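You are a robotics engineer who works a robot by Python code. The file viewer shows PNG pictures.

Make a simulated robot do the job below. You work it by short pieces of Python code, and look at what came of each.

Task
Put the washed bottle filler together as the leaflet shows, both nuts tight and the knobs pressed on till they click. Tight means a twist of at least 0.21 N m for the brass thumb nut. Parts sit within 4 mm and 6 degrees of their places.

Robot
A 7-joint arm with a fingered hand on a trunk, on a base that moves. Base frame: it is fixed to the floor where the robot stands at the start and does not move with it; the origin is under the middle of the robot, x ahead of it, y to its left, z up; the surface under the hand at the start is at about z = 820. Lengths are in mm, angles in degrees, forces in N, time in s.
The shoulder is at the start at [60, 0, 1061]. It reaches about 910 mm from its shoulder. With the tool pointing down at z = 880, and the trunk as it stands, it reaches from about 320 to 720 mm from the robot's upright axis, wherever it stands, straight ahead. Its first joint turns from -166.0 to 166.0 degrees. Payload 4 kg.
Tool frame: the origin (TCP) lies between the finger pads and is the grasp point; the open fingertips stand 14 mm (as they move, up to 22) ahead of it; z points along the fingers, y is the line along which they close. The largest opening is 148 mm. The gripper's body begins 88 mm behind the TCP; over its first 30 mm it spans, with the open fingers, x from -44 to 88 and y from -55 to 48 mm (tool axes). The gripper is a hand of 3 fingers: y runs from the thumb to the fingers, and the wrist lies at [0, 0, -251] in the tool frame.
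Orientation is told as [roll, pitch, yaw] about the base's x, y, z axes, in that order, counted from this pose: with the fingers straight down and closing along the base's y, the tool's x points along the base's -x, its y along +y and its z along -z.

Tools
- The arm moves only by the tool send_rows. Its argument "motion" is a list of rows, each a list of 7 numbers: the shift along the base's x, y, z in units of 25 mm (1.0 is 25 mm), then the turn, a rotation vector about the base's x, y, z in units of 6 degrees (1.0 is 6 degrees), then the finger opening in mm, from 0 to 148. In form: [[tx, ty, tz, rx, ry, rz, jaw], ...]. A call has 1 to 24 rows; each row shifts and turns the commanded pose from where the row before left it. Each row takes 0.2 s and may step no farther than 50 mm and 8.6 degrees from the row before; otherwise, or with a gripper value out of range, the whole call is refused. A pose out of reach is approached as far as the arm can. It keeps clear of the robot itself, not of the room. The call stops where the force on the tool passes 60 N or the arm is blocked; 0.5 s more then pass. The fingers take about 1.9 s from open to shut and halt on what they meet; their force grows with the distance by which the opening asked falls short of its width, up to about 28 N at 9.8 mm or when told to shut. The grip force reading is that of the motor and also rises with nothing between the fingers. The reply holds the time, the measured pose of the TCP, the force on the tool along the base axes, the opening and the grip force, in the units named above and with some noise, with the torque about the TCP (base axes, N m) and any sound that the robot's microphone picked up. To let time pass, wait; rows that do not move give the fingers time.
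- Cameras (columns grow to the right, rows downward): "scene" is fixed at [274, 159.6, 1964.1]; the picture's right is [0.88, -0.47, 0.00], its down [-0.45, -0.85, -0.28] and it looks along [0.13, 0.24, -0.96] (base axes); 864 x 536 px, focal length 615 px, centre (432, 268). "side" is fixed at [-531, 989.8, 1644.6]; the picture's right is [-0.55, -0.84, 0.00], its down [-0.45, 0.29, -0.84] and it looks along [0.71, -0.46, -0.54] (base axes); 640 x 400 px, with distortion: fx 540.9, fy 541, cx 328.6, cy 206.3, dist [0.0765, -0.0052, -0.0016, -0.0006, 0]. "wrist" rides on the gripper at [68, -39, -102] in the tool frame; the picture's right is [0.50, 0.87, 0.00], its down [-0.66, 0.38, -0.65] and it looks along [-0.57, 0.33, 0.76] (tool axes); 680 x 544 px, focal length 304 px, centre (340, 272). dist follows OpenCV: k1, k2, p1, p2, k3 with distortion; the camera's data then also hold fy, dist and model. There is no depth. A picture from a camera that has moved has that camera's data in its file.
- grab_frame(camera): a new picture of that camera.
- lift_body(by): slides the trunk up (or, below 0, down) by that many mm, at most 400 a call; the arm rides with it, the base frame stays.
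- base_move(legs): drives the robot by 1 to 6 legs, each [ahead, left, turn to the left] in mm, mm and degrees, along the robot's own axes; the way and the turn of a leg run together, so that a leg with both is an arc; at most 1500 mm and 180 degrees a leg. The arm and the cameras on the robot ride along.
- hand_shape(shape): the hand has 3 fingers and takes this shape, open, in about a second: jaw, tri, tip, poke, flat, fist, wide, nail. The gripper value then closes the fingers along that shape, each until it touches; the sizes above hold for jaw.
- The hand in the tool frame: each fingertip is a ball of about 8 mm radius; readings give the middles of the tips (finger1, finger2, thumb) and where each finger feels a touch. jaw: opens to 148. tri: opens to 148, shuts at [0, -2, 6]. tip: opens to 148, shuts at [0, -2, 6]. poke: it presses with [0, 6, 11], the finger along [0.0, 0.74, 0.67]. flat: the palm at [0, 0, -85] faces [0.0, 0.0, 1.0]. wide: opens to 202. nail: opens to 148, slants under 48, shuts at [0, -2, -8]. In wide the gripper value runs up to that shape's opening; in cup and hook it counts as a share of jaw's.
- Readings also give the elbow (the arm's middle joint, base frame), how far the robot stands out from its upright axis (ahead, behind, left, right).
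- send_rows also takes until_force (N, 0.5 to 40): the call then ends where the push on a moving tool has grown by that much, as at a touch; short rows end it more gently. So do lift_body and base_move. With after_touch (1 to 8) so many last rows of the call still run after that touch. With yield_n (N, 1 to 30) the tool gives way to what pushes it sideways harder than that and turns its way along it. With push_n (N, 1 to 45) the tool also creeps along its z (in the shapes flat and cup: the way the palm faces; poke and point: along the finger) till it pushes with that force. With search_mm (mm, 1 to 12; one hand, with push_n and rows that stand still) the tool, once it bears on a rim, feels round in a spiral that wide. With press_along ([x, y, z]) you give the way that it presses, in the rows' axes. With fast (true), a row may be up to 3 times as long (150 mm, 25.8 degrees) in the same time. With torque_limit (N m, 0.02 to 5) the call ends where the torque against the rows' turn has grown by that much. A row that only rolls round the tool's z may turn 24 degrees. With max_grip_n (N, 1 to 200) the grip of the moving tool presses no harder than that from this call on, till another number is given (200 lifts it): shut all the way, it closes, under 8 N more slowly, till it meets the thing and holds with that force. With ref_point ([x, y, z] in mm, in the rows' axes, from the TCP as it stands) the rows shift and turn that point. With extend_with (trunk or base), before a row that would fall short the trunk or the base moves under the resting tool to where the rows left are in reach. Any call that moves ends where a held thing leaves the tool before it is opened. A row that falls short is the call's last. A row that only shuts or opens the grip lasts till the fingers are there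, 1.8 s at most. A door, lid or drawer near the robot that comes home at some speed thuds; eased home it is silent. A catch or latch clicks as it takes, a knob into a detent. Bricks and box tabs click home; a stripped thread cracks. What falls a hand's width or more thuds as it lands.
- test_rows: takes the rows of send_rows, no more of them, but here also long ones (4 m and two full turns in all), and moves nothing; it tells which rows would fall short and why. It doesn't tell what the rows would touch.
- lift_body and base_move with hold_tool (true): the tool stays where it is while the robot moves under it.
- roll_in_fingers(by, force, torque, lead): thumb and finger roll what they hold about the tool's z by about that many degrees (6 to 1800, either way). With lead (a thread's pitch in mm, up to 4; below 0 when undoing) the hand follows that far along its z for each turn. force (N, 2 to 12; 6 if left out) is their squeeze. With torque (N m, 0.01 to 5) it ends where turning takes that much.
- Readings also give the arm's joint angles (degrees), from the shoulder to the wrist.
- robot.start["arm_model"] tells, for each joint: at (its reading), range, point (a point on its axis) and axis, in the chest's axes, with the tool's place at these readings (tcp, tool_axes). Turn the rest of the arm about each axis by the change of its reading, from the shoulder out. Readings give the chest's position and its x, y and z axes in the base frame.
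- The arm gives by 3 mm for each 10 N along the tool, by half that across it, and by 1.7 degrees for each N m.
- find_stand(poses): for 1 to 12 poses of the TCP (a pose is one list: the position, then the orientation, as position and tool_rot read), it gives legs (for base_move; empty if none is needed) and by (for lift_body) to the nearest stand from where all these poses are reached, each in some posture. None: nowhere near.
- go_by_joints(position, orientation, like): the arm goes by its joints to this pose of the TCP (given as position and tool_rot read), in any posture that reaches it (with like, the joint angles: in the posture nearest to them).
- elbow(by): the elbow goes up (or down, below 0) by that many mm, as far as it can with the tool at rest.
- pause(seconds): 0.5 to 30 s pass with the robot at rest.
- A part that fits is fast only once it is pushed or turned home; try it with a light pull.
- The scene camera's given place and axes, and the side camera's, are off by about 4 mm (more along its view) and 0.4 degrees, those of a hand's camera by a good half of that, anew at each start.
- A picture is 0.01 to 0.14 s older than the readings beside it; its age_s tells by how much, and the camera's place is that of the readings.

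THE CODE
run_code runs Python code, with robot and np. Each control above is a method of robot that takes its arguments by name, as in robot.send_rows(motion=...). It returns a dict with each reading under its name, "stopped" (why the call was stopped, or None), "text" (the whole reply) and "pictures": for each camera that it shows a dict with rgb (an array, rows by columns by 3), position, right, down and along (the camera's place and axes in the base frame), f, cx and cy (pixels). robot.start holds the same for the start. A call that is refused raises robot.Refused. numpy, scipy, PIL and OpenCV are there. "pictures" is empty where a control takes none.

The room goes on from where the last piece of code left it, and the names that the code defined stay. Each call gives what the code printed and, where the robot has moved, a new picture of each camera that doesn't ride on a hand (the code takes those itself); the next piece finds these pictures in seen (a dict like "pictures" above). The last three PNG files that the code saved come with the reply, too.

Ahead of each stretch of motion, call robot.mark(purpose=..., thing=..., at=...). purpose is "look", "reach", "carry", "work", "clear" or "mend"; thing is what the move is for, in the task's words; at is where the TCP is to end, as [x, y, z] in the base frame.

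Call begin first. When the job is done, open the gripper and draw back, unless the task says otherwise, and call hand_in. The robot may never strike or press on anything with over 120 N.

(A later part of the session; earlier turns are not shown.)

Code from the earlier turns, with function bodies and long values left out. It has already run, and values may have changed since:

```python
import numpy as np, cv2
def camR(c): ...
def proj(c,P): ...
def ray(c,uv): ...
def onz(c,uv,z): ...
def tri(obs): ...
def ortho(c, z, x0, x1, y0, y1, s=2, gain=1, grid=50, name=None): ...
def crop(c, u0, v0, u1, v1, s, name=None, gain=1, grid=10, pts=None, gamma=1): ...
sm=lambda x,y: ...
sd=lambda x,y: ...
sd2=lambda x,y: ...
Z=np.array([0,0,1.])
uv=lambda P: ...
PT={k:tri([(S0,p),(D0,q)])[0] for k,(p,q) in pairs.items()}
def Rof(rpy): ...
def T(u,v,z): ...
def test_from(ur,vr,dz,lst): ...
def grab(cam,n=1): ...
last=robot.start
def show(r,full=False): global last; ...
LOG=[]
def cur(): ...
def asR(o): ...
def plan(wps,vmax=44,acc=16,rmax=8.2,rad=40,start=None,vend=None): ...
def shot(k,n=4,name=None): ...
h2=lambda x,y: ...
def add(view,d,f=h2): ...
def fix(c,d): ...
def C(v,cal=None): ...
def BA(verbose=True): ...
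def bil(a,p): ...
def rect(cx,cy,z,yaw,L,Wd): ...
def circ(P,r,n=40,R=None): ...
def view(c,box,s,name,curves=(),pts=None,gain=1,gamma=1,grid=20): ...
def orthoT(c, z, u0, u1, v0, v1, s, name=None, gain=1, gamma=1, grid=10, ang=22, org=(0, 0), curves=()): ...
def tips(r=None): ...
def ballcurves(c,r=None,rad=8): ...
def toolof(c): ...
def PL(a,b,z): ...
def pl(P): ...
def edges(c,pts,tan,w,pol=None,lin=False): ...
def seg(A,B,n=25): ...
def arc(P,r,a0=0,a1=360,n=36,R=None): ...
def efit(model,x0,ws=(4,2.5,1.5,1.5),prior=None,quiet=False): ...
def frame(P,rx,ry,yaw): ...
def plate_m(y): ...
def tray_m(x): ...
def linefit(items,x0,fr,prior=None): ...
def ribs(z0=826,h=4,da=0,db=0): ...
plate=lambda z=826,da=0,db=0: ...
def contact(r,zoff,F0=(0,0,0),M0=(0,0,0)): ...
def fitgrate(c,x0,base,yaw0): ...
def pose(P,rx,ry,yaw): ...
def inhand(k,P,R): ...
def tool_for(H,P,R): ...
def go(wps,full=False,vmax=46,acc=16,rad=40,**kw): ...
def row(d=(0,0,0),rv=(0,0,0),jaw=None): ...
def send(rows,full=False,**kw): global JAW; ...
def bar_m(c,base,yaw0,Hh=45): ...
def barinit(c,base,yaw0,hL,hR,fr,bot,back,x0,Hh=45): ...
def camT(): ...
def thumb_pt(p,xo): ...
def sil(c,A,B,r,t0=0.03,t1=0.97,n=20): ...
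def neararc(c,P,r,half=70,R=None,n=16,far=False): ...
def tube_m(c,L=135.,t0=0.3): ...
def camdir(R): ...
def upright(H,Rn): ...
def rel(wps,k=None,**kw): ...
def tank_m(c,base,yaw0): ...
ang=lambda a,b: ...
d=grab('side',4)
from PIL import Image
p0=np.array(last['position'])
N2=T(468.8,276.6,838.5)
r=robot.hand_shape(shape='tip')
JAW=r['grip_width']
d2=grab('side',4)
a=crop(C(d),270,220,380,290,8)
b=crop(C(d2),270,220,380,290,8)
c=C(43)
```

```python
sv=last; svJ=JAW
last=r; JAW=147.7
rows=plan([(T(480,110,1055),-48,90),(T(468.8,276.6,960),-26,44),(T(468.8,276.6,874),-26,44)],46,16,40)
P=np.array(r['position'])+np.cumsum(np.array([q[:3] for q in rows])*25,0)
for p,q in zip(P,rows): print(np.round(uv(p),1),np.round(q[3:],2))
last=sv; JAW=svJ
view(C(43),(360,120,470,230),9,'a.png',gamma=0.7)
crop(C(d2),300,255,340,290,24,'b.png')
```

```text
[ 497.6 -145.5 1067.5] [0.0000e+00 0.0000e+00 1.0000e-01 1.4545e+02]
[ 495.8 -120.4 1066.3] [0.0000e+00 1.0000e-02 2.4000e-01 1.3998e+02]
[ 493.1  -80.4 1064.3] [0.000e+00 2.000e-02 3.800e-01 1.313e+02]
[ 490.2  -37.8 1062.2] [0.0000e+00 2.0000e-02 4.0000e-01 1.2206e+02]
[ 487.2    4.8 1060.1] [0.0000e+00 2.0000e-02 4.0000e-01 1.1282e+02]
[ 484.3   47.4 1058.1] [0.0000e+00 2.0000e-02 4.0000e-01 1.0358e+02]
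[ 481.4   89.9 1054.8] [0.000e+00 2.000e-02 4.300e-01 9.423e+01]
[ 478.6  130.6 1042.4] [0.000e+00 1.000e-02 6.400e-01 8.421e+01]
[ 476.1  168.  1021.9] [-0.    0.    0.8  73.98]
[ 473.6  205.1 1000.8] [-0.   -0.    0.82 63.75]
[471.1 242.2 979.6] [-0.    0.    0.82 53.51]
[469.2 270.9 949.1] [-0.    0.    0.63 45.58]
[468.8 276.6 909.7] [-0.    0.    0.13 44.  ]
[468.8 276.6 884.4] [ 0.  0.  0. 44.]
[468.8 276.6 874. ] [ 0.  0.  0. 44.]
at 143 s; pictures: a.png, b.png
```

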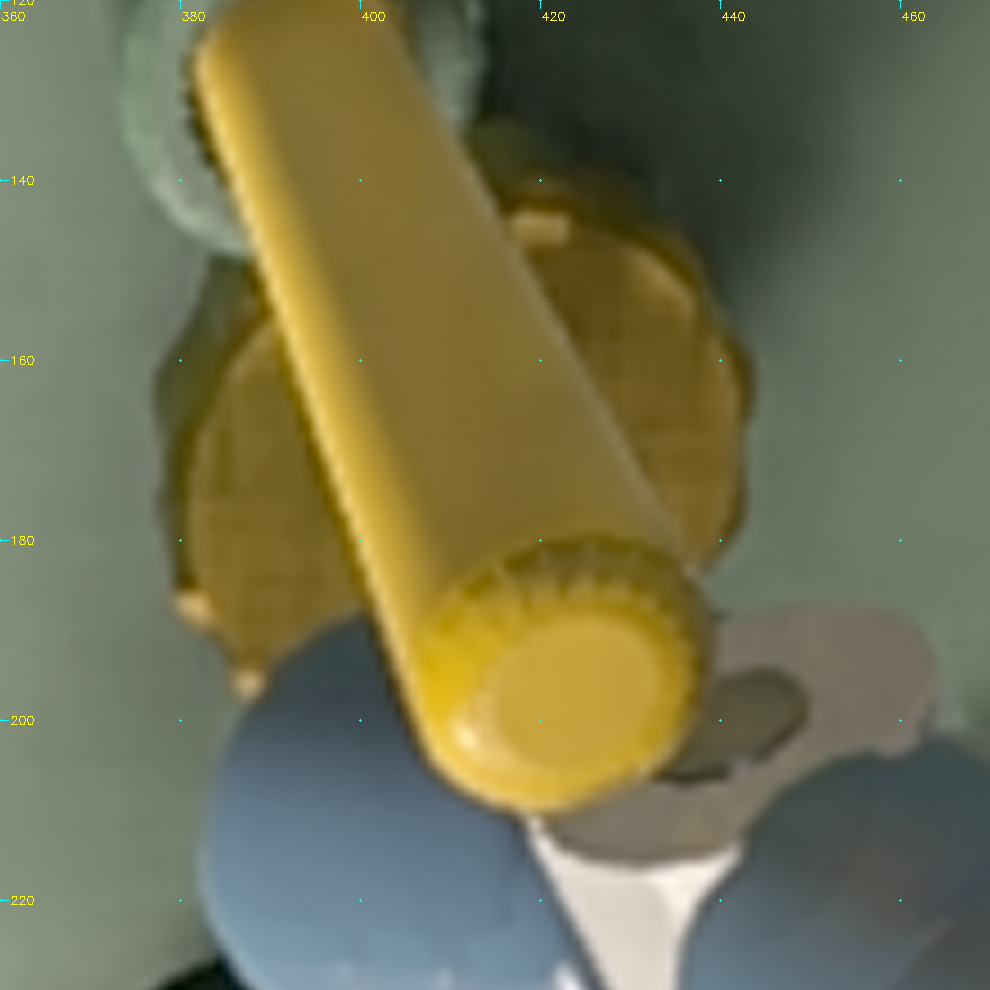

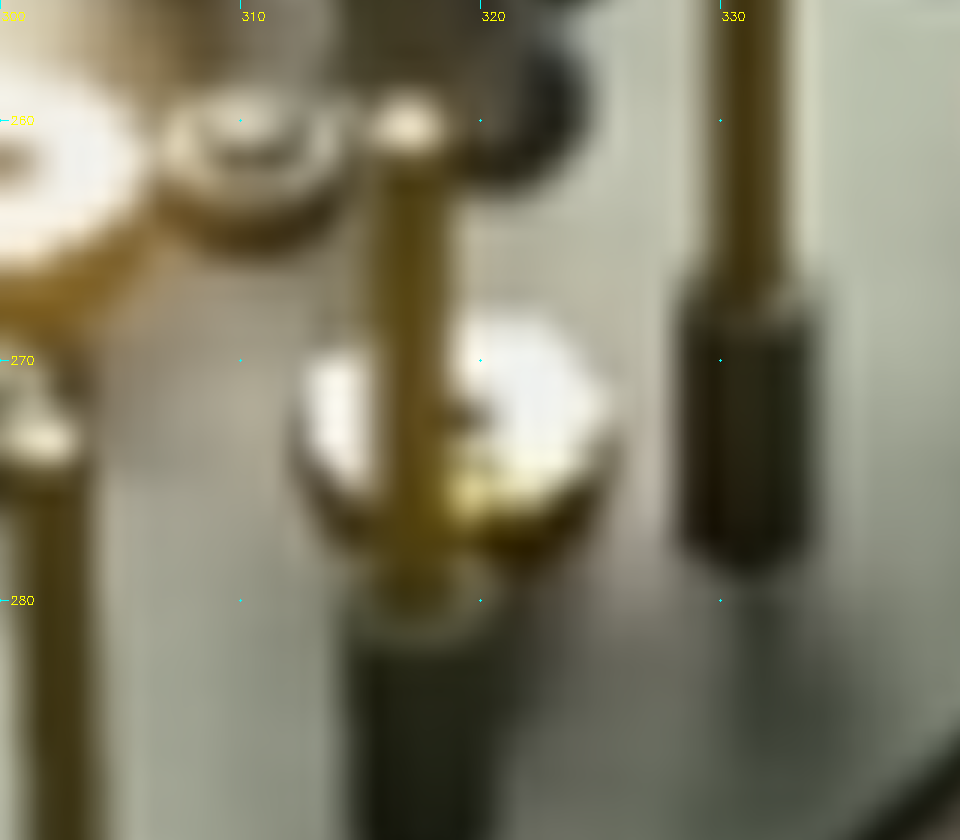

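```python
c=C(43); D2=C(d2)
print(tri([(c,(411.5,172)),(D2,(319.3,272.3))]))
def tuv(obs):
    t=tri(obs); P=t[0] if isinstance(t,tuple) else t
    return np.round(uv(P),1), (t[1] if isinstance(t,tuple) else None)
print(tuv([(c,(411.5,172)),(D2,(319.3,272.3))]))
print(tuv([(c,h2(875,522)),(D2,(299.9,261.7))]))
ims=[]
for k in [2,3,11,17,34,38,22,26]:
    ck=C(k)
    for P in [T(468.8,276.6,833),T(510,321.5,833)]:
        p=proj(ck,P); p=np.ravel(p)
        dist=np.linalg.norm(P-np.array(ck['position']))
        if 0<p[0]<680 and 0<p[1]<544 and (P-np.array(ck['position']))@np.array(ck['along'])>0:
            h=304*30/dist*1.2
            im=crop(ck,p[0]-h,p[1]-h,p[0]+h,p[1]+h,150/h,grid=1000,gamma=0.7)
            import cv2
            im=cv2.resize(im,(300,300)); cv2.putText(im,str(k),(5,20),0,0.7,(255,255,255),2); ims.append(im)
while len(ims)%5: ims.append(np.zeros((300,300,3),'uint8'))
Image.fromarray(np.vstack([np.hstack(ims[i:i+5]) for i in range(0,len(ims),5)])).save('a.png')
```

```text
(array([307.39423976, 465.25188927, 827.68584782]), [array([-1.7, -3.7]), array([-0.7, -0.5])])
(array([459.3, 316.2, 827.7]), [array([-1.7, -3.7]), array([-0.7, -0.5])])
(array([511.5, 321.1, 839.2]), [array([-0.4, -2.1]), array([-0.3, -0.4])])
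at 143 s; pictures: a.png
```

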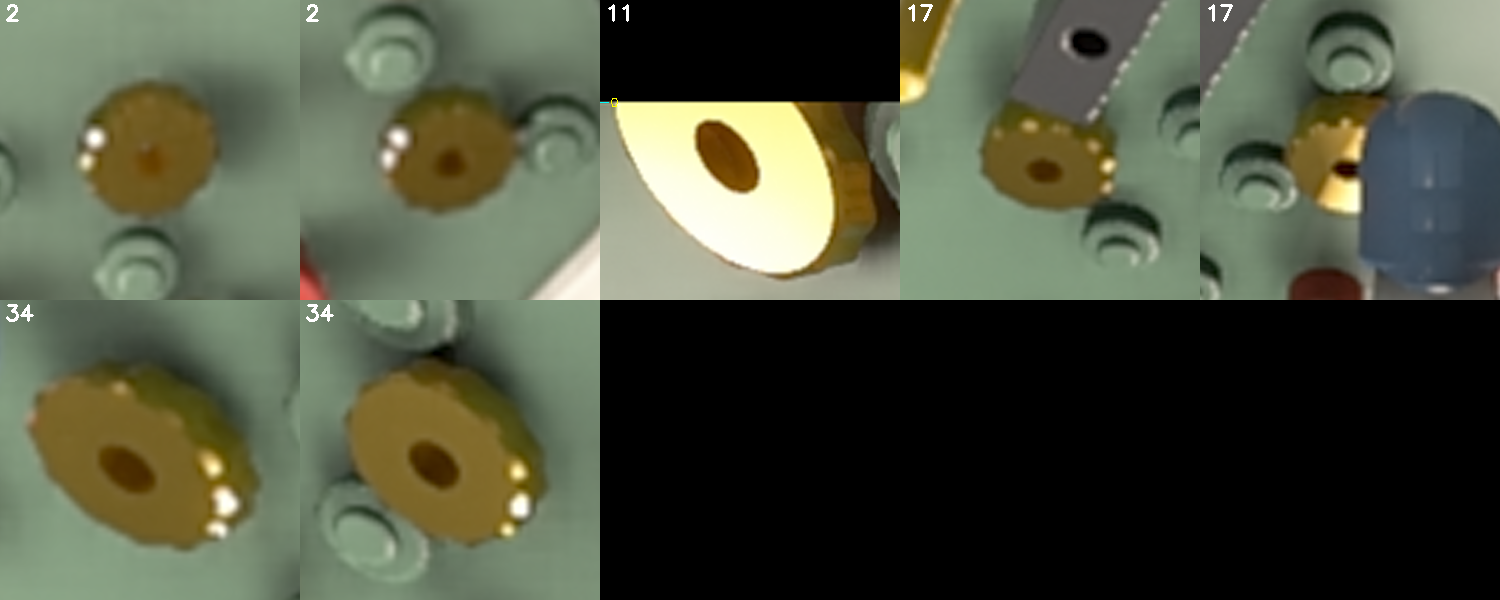

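```python
shot(44,n=8); c=C(44); d2=grab('side',12); D2=C(d2)
def nutc(P,h=14,r=15): return [circ(P,r),circ(P-h*Z,r),circ(P,4)]
Pa=onz(c,(411.5,172),838.5); Pb=onz(D2,(319.3,272.3),838.5)
print(uv(Pa),uv(Pb))
view(c,(360,110,490,300),6,'a.png',curves=nutc(Pa)+nutc(T(511.5,321.1,839)),gamma=0.7)
view(D2,(285,245,340,290),20,'b.png',curves=nutc(Pa)+nutc(T(511.5,321.1,839)))
crop(D2,285,245,340,290,20,'c.png',grid=1000)
```

```text
[456.4 315.6 838.5] [449.3 327.3 838.5]
at 143 s; pictures: a.png, b.png, c.png
```

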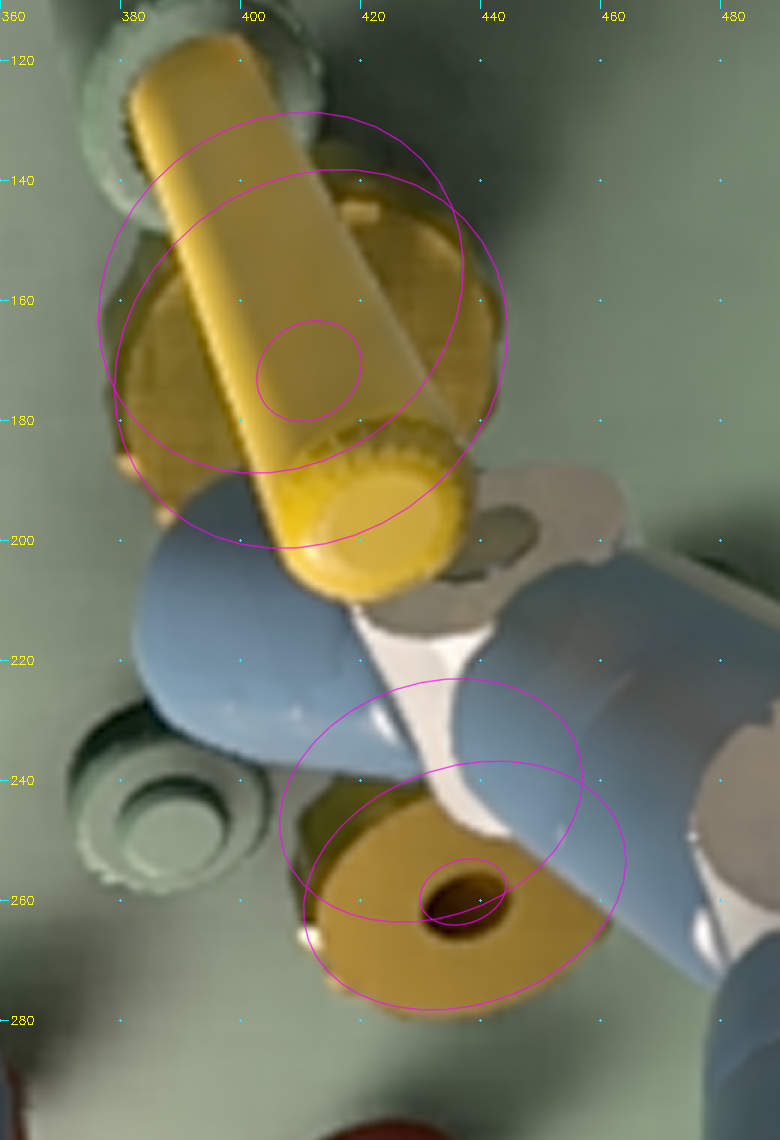

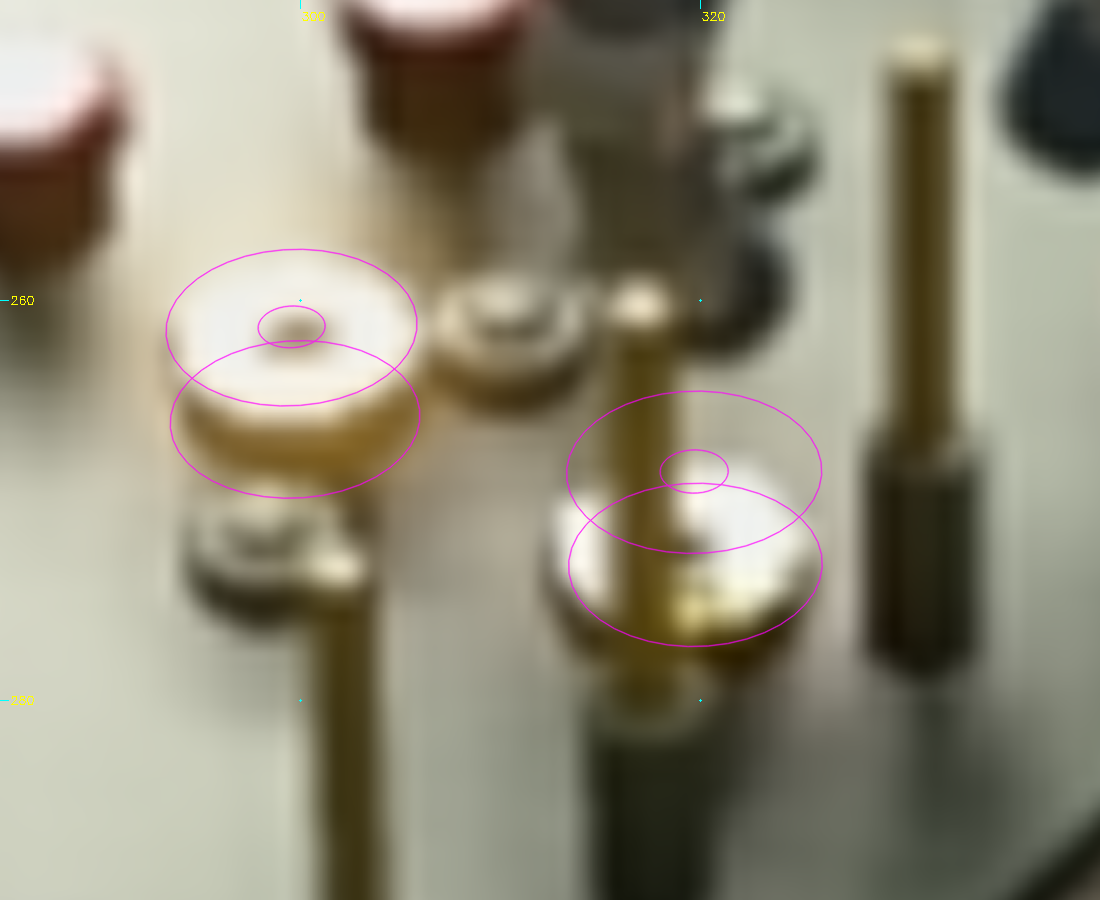

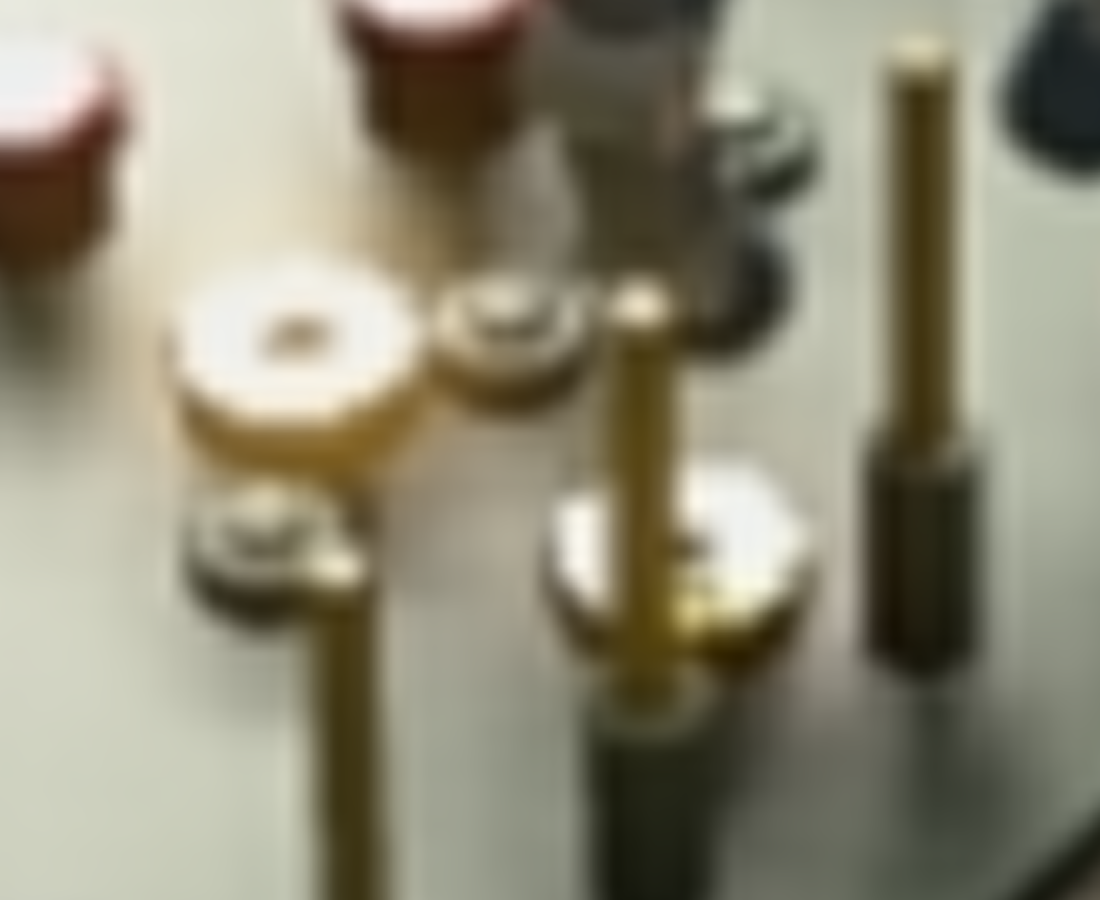

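```python
for k in ['matFL','matFR','matBL','pegA','pegB','pegC','pegD','nut1','nut2','seal1','seal2','seal3','knob1','knob2','knob3','rod3']:
    print(k,np.round(uv(PT[k]),1))
cv=[]
for z in (824.5,853): cv+= [circ(T(428,311,z),7.5),circ(T(428.1,364.8,z),7.5)]
for u_,v_ in ((497,342),(497,295),(497,247)):
    cv+=[circ(T(u_,v_,824.5),9),circ(T(u_,v_,829.5),9),circ(T(u_,v_,833.5),5)]
cv+=nutc(T(458.5,317,829.5),9)
view(c,(200,40,560,300),4,'a.png',curves=cv,gamma=0.7)
view(D2,(285,240,360,290),18,'b.png',curves=cv)
crop(C(11),0,0,680,544,2,'c.png',grid=1000,gamma=0.8)
```

```text
matFL [390.6 609.  830. ]
matFR [392.4 121.3 822.7]
matBL [805.7 607.9 825.9]
pegA [426.4 148.8 829.2]
pegB [426.6 202.5 828.8]
pegC [496.7 142.5 829.3]
pegD [497.  194.6 829.2]
nut1 [509.9 321.6 839.1]
nut2 [468.8 276.6 838.5]
seal1 [425.7 243.7 831.3]
seal2 [543.2 208.4 827. ]
seal3 [720.3 140.7 826.6]
knob1 [562.3 307.8 845.7]
knob2 [533.4 261.4 846.2]
knob3 [530.3 165.4 844.1]
rod3 [428.  311.  908.7]
at 143 s; pictures: a.png, b.png, c.png
```

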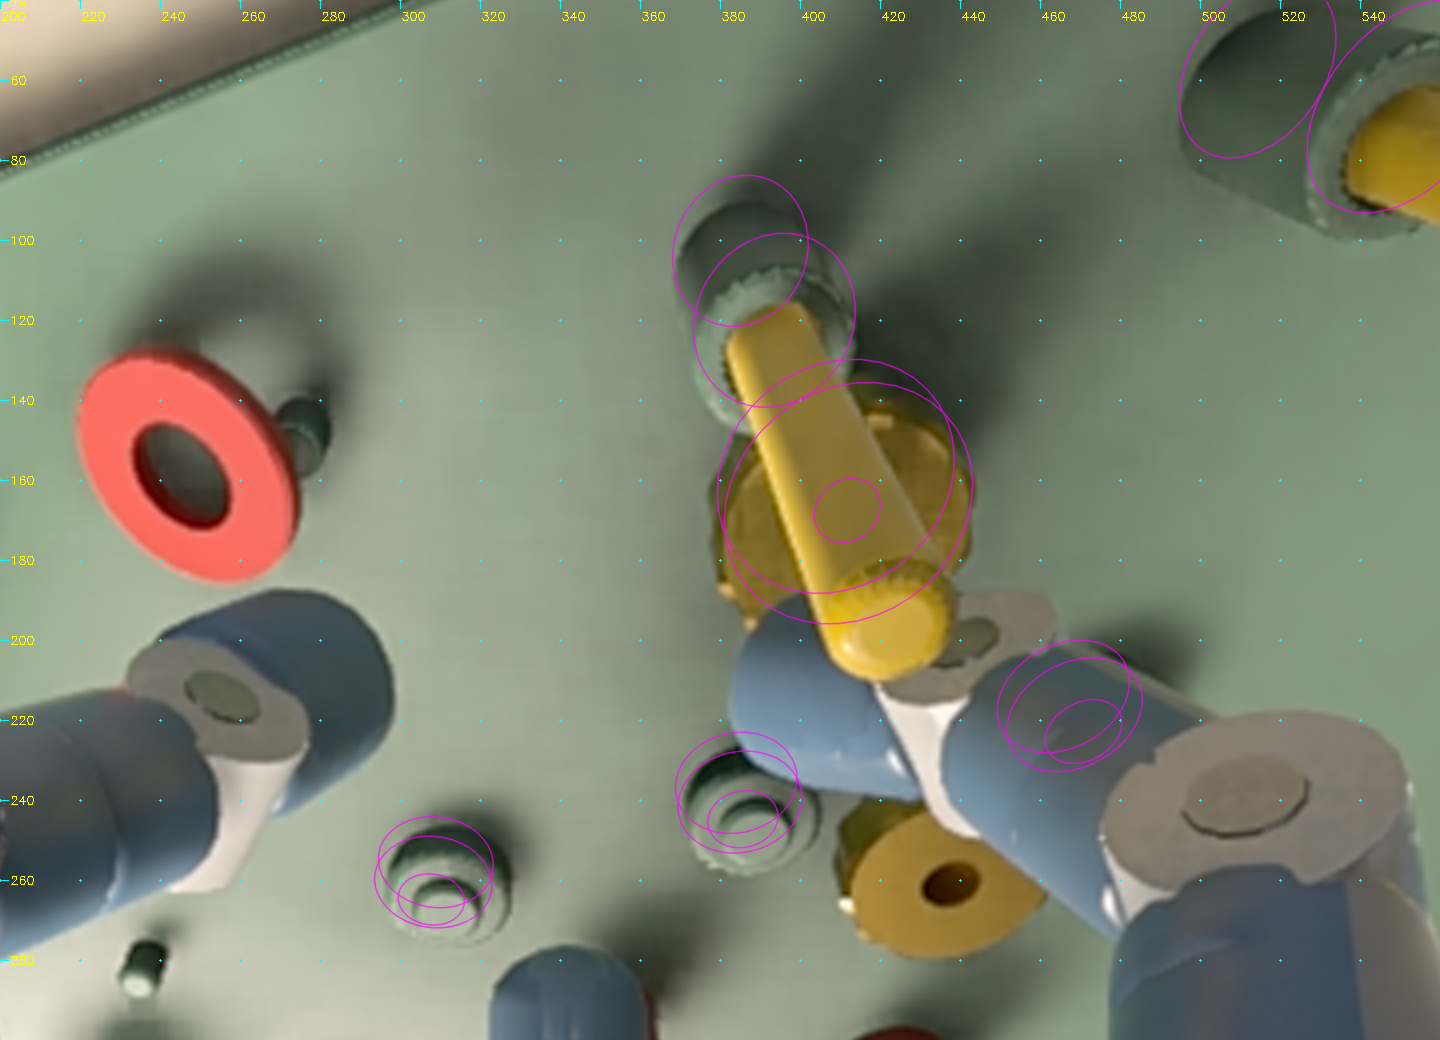

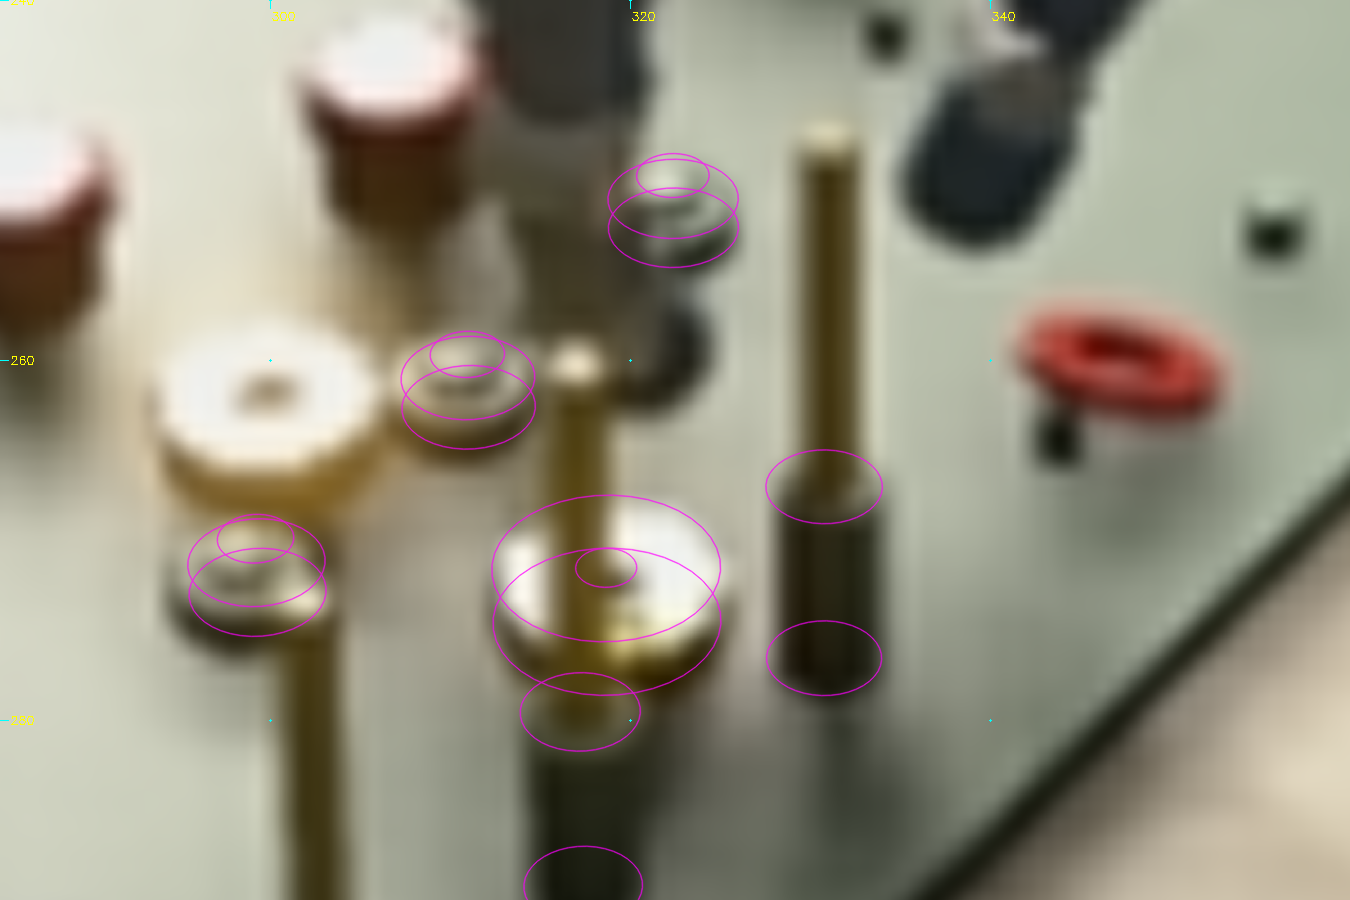

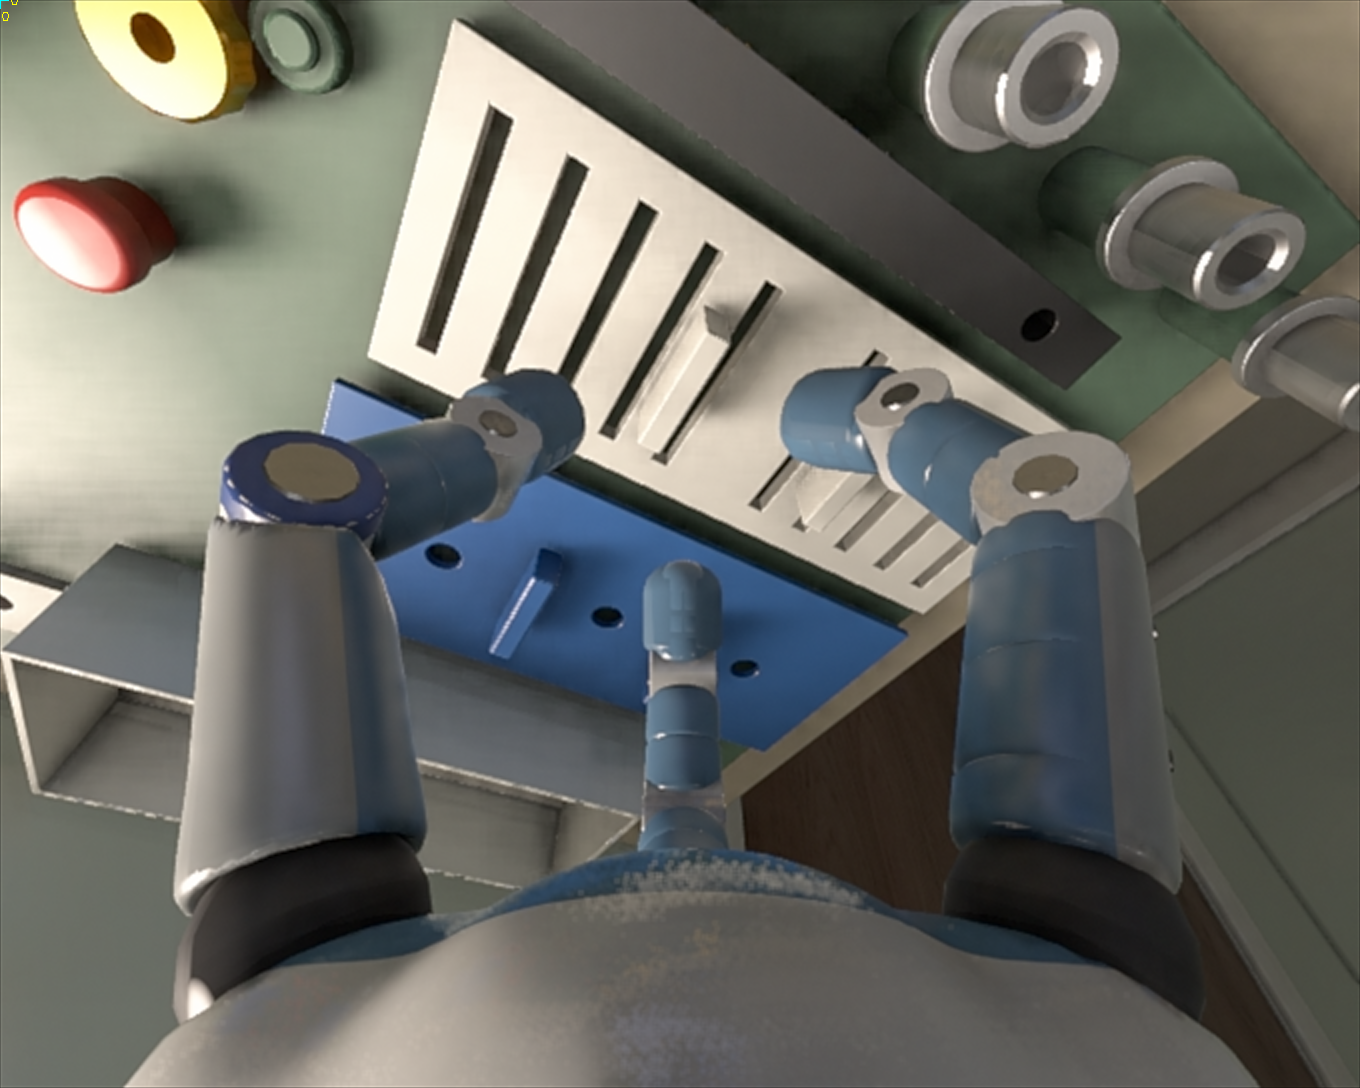

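```python
N1=T(510.3,321.3,839)
robot.mark(purpose='reach',thing='brass thumb nut',at=[float(N1[0]),float(N1[1]),843.0])
go([(T(510.3,321.3,870),-65,41)],vmax=20,acc=8,full=True)
shot(45,n=8,name='a.png')
orthoT(C(45),839,440,580,260,380,8,'b.png',gamma=0.8)
```

```text
t: 144.7
position: [353.3, 488.2, 869.8]
tool_rot: [0.0, 0.0, -65.0]
ft_force: [-0.2, 0.3, -0.1]
torque: [-0.02, -0.02, 0.04]
grip_width: 41.1
grasp_force: 0.1
shape: tip
fingertips: [[25.1, 14.9, 5.6], [-25.0, 13.6, 5.6], [-0.3, -28.9, 6.4]]
joint angles: [-27.3, 38.5, -4.6, 113.3, 6.1, 28.4, 15.2]
elbow: [212.2, 367.4, 1389.1]
joints allow a turn about the tool's z of: [200.0, -240.0]
trunk travel left (down, up): [-583.0, 7.0]
robot x, y, heading: [1.7, 164.7, 21.7]
stands out: [502.0, 334.0, 341.0, 327.0]
chest position: [1.1, 163.4, 1147.7]
chest axes: [[0.9281, 0.3723, -0.0001], [-0.3723, 0.9281, -0.0003], [0.0, 0.0003, 1.0]]
at 145 s; pictures: scene, side, a.png, b.png
```

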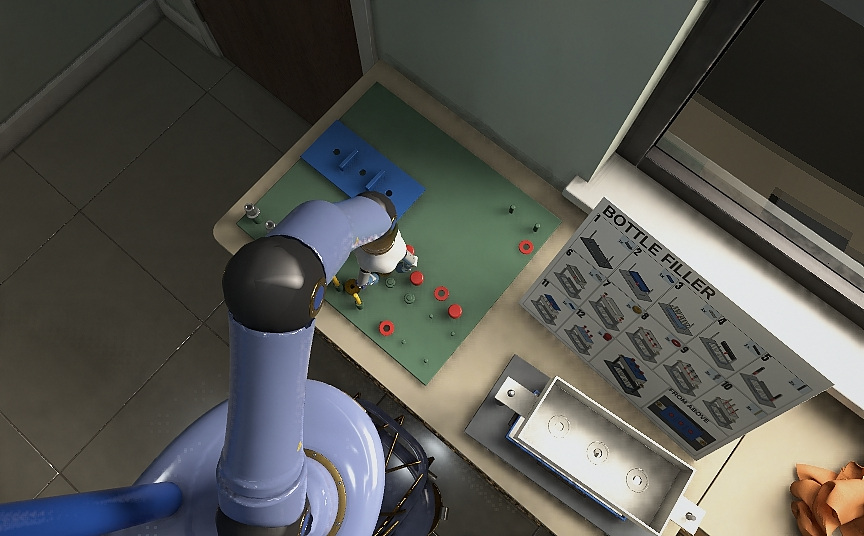

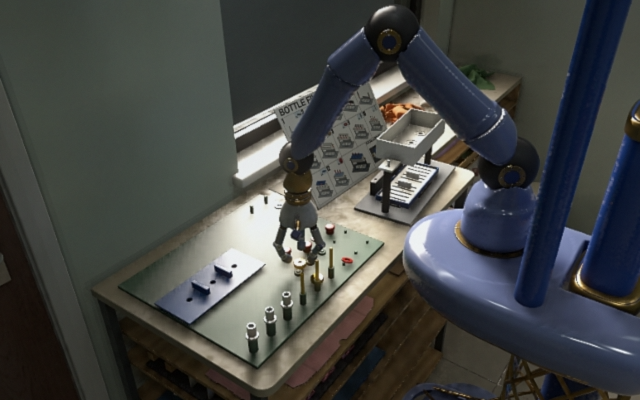

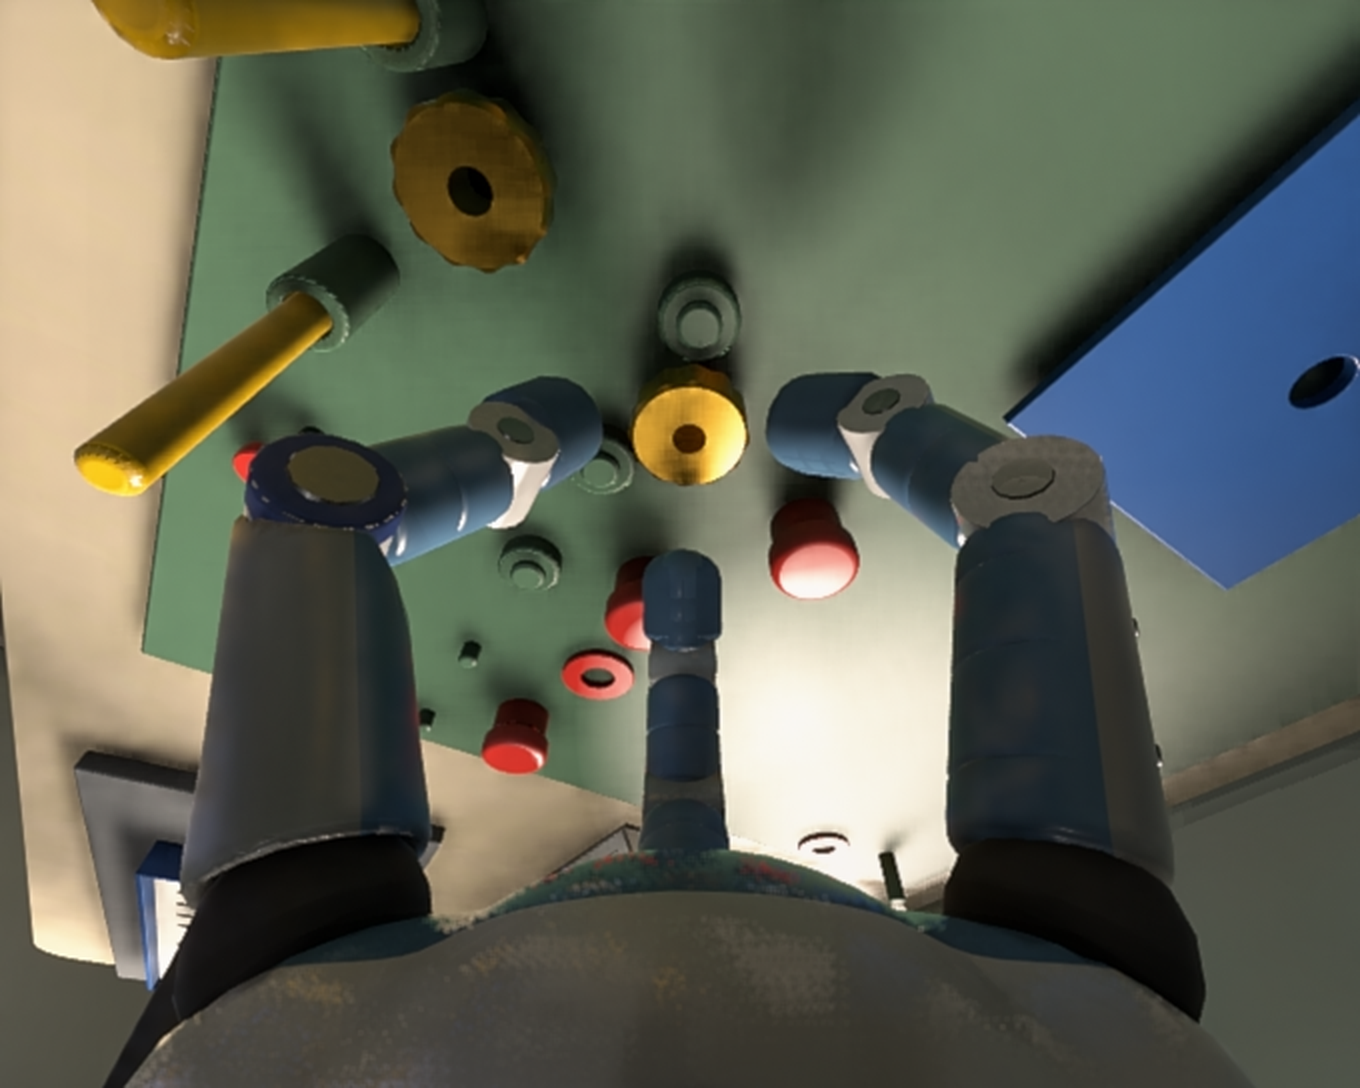

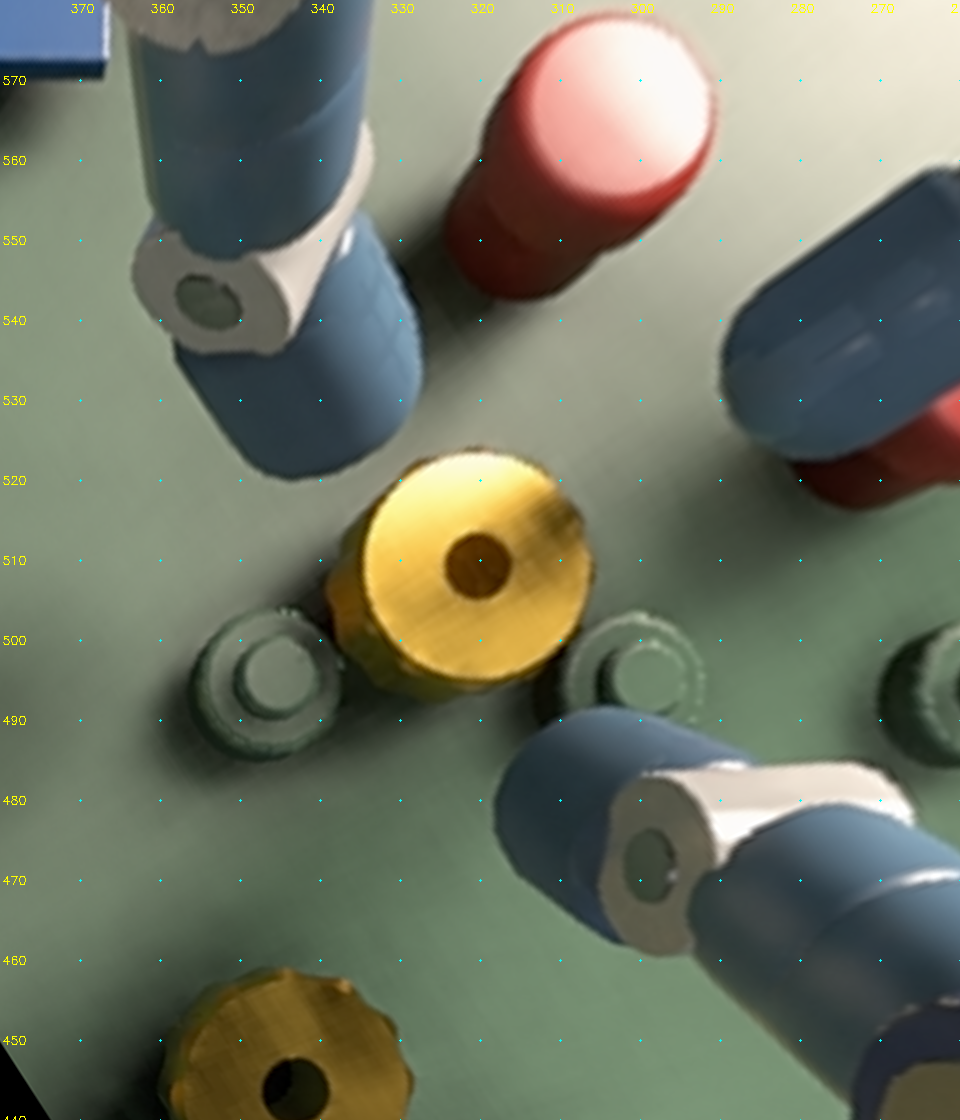

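```python
d3=grab('side',12); s3=grab('scene',12); D3=C(d3); S3=C(s3); c=C(45)
crop(D3,295,255,340,300,20,'a.png',grid=5)
crop(S3,330,265,375,310,20,'b.png',grid=5,gamma=0.7)
crop(c,170,10,300,150,7,'c.png',grid=10,gamma=0.6)
```

```text
at 145 s; pictures: a.png, b.png, c.png
```

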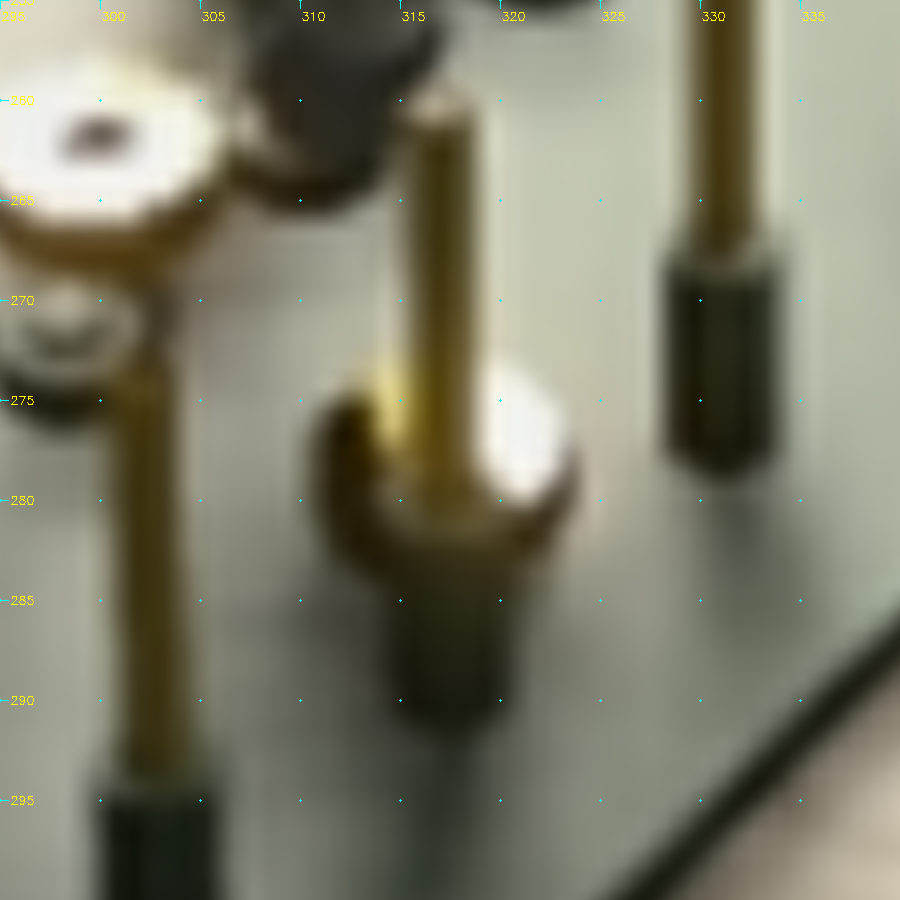

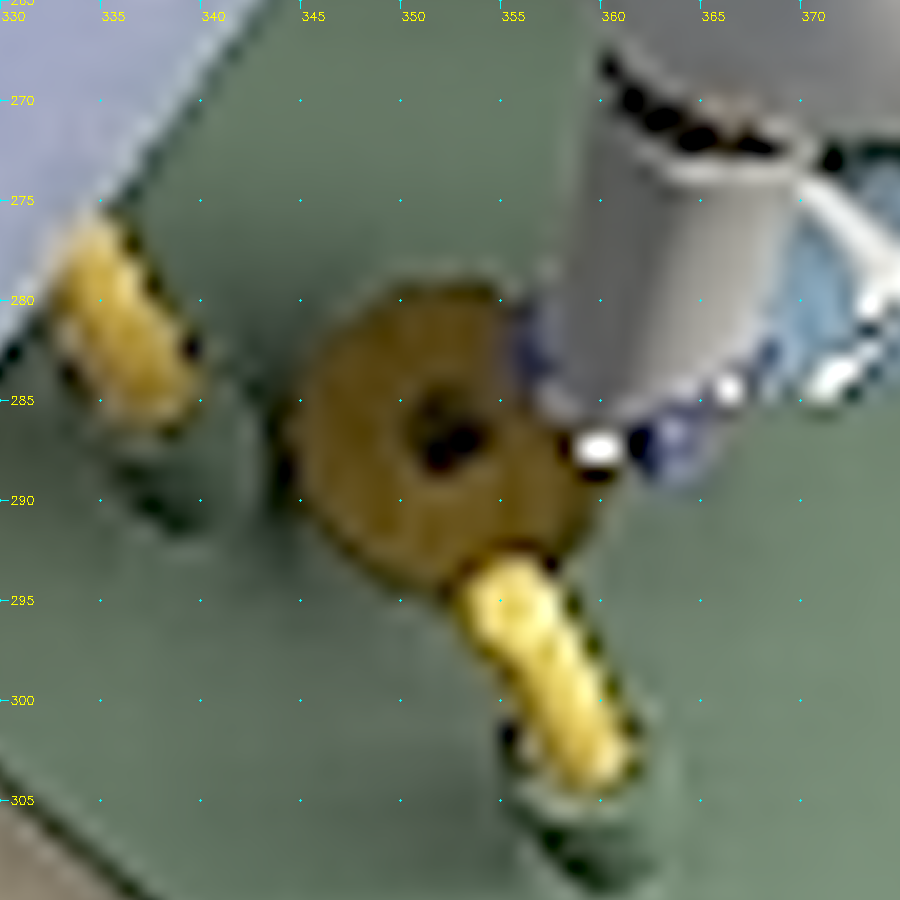

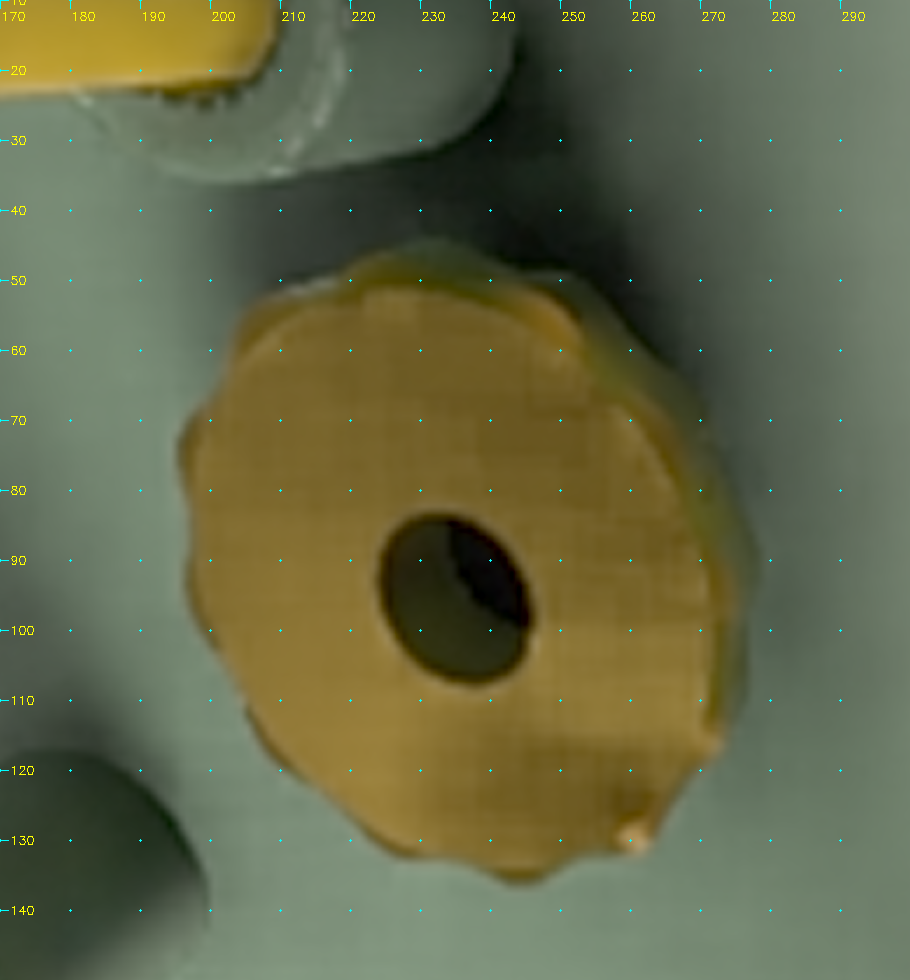

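```python
print(tuv([(c,(235,95.5)),(S3,(352.2,286.7))]))
r=robot.pause(seconds=0.5); show(r)
shot(46,n=8); s4=grab('scene',8); d4=grab('side',8)
a=crop(C(45),170,10,400,260,3,grid=20,gamma=0.6); b=crop(C(46),170,10,400,260,3,grid=20,gamma=0.6)
Image.fromarray(np.hstack([a,b])).save('a.png')
a=crop(S3,330,265,375,310,12,grid=5,gamma=0.7); b=crop(C(s4),330,265,375,310,12,grid=5,gamma=0.7)
a2=crop(D3,295,255,340,300,12,grid=5); b2=crop(C(d4),295,255,340,300,12,grid=5)
Image.fromarray(np.vstack([np.hstack([a,b]),np.hstack([a2,b2])])).save('b.png')
```

```text
(array([443.4, 343.5, 839.9]), [array([-0.4, -0.5]), array([ 0.1, -0. ])])
t 145.2 stop None pos [353.2, 487.9, 869.9] uv [510.3 320.1 869.9] rot [0.1, 0.0, -64.9] F [-1.0, -0.2, 0.0] M [0.01, -0.04, 0.0] w 41.1 g 0.0
    {'mean force': [0.19, -0.26, -0.06]}
at 145 s; pictures: scene, side, a.png, b.png
```

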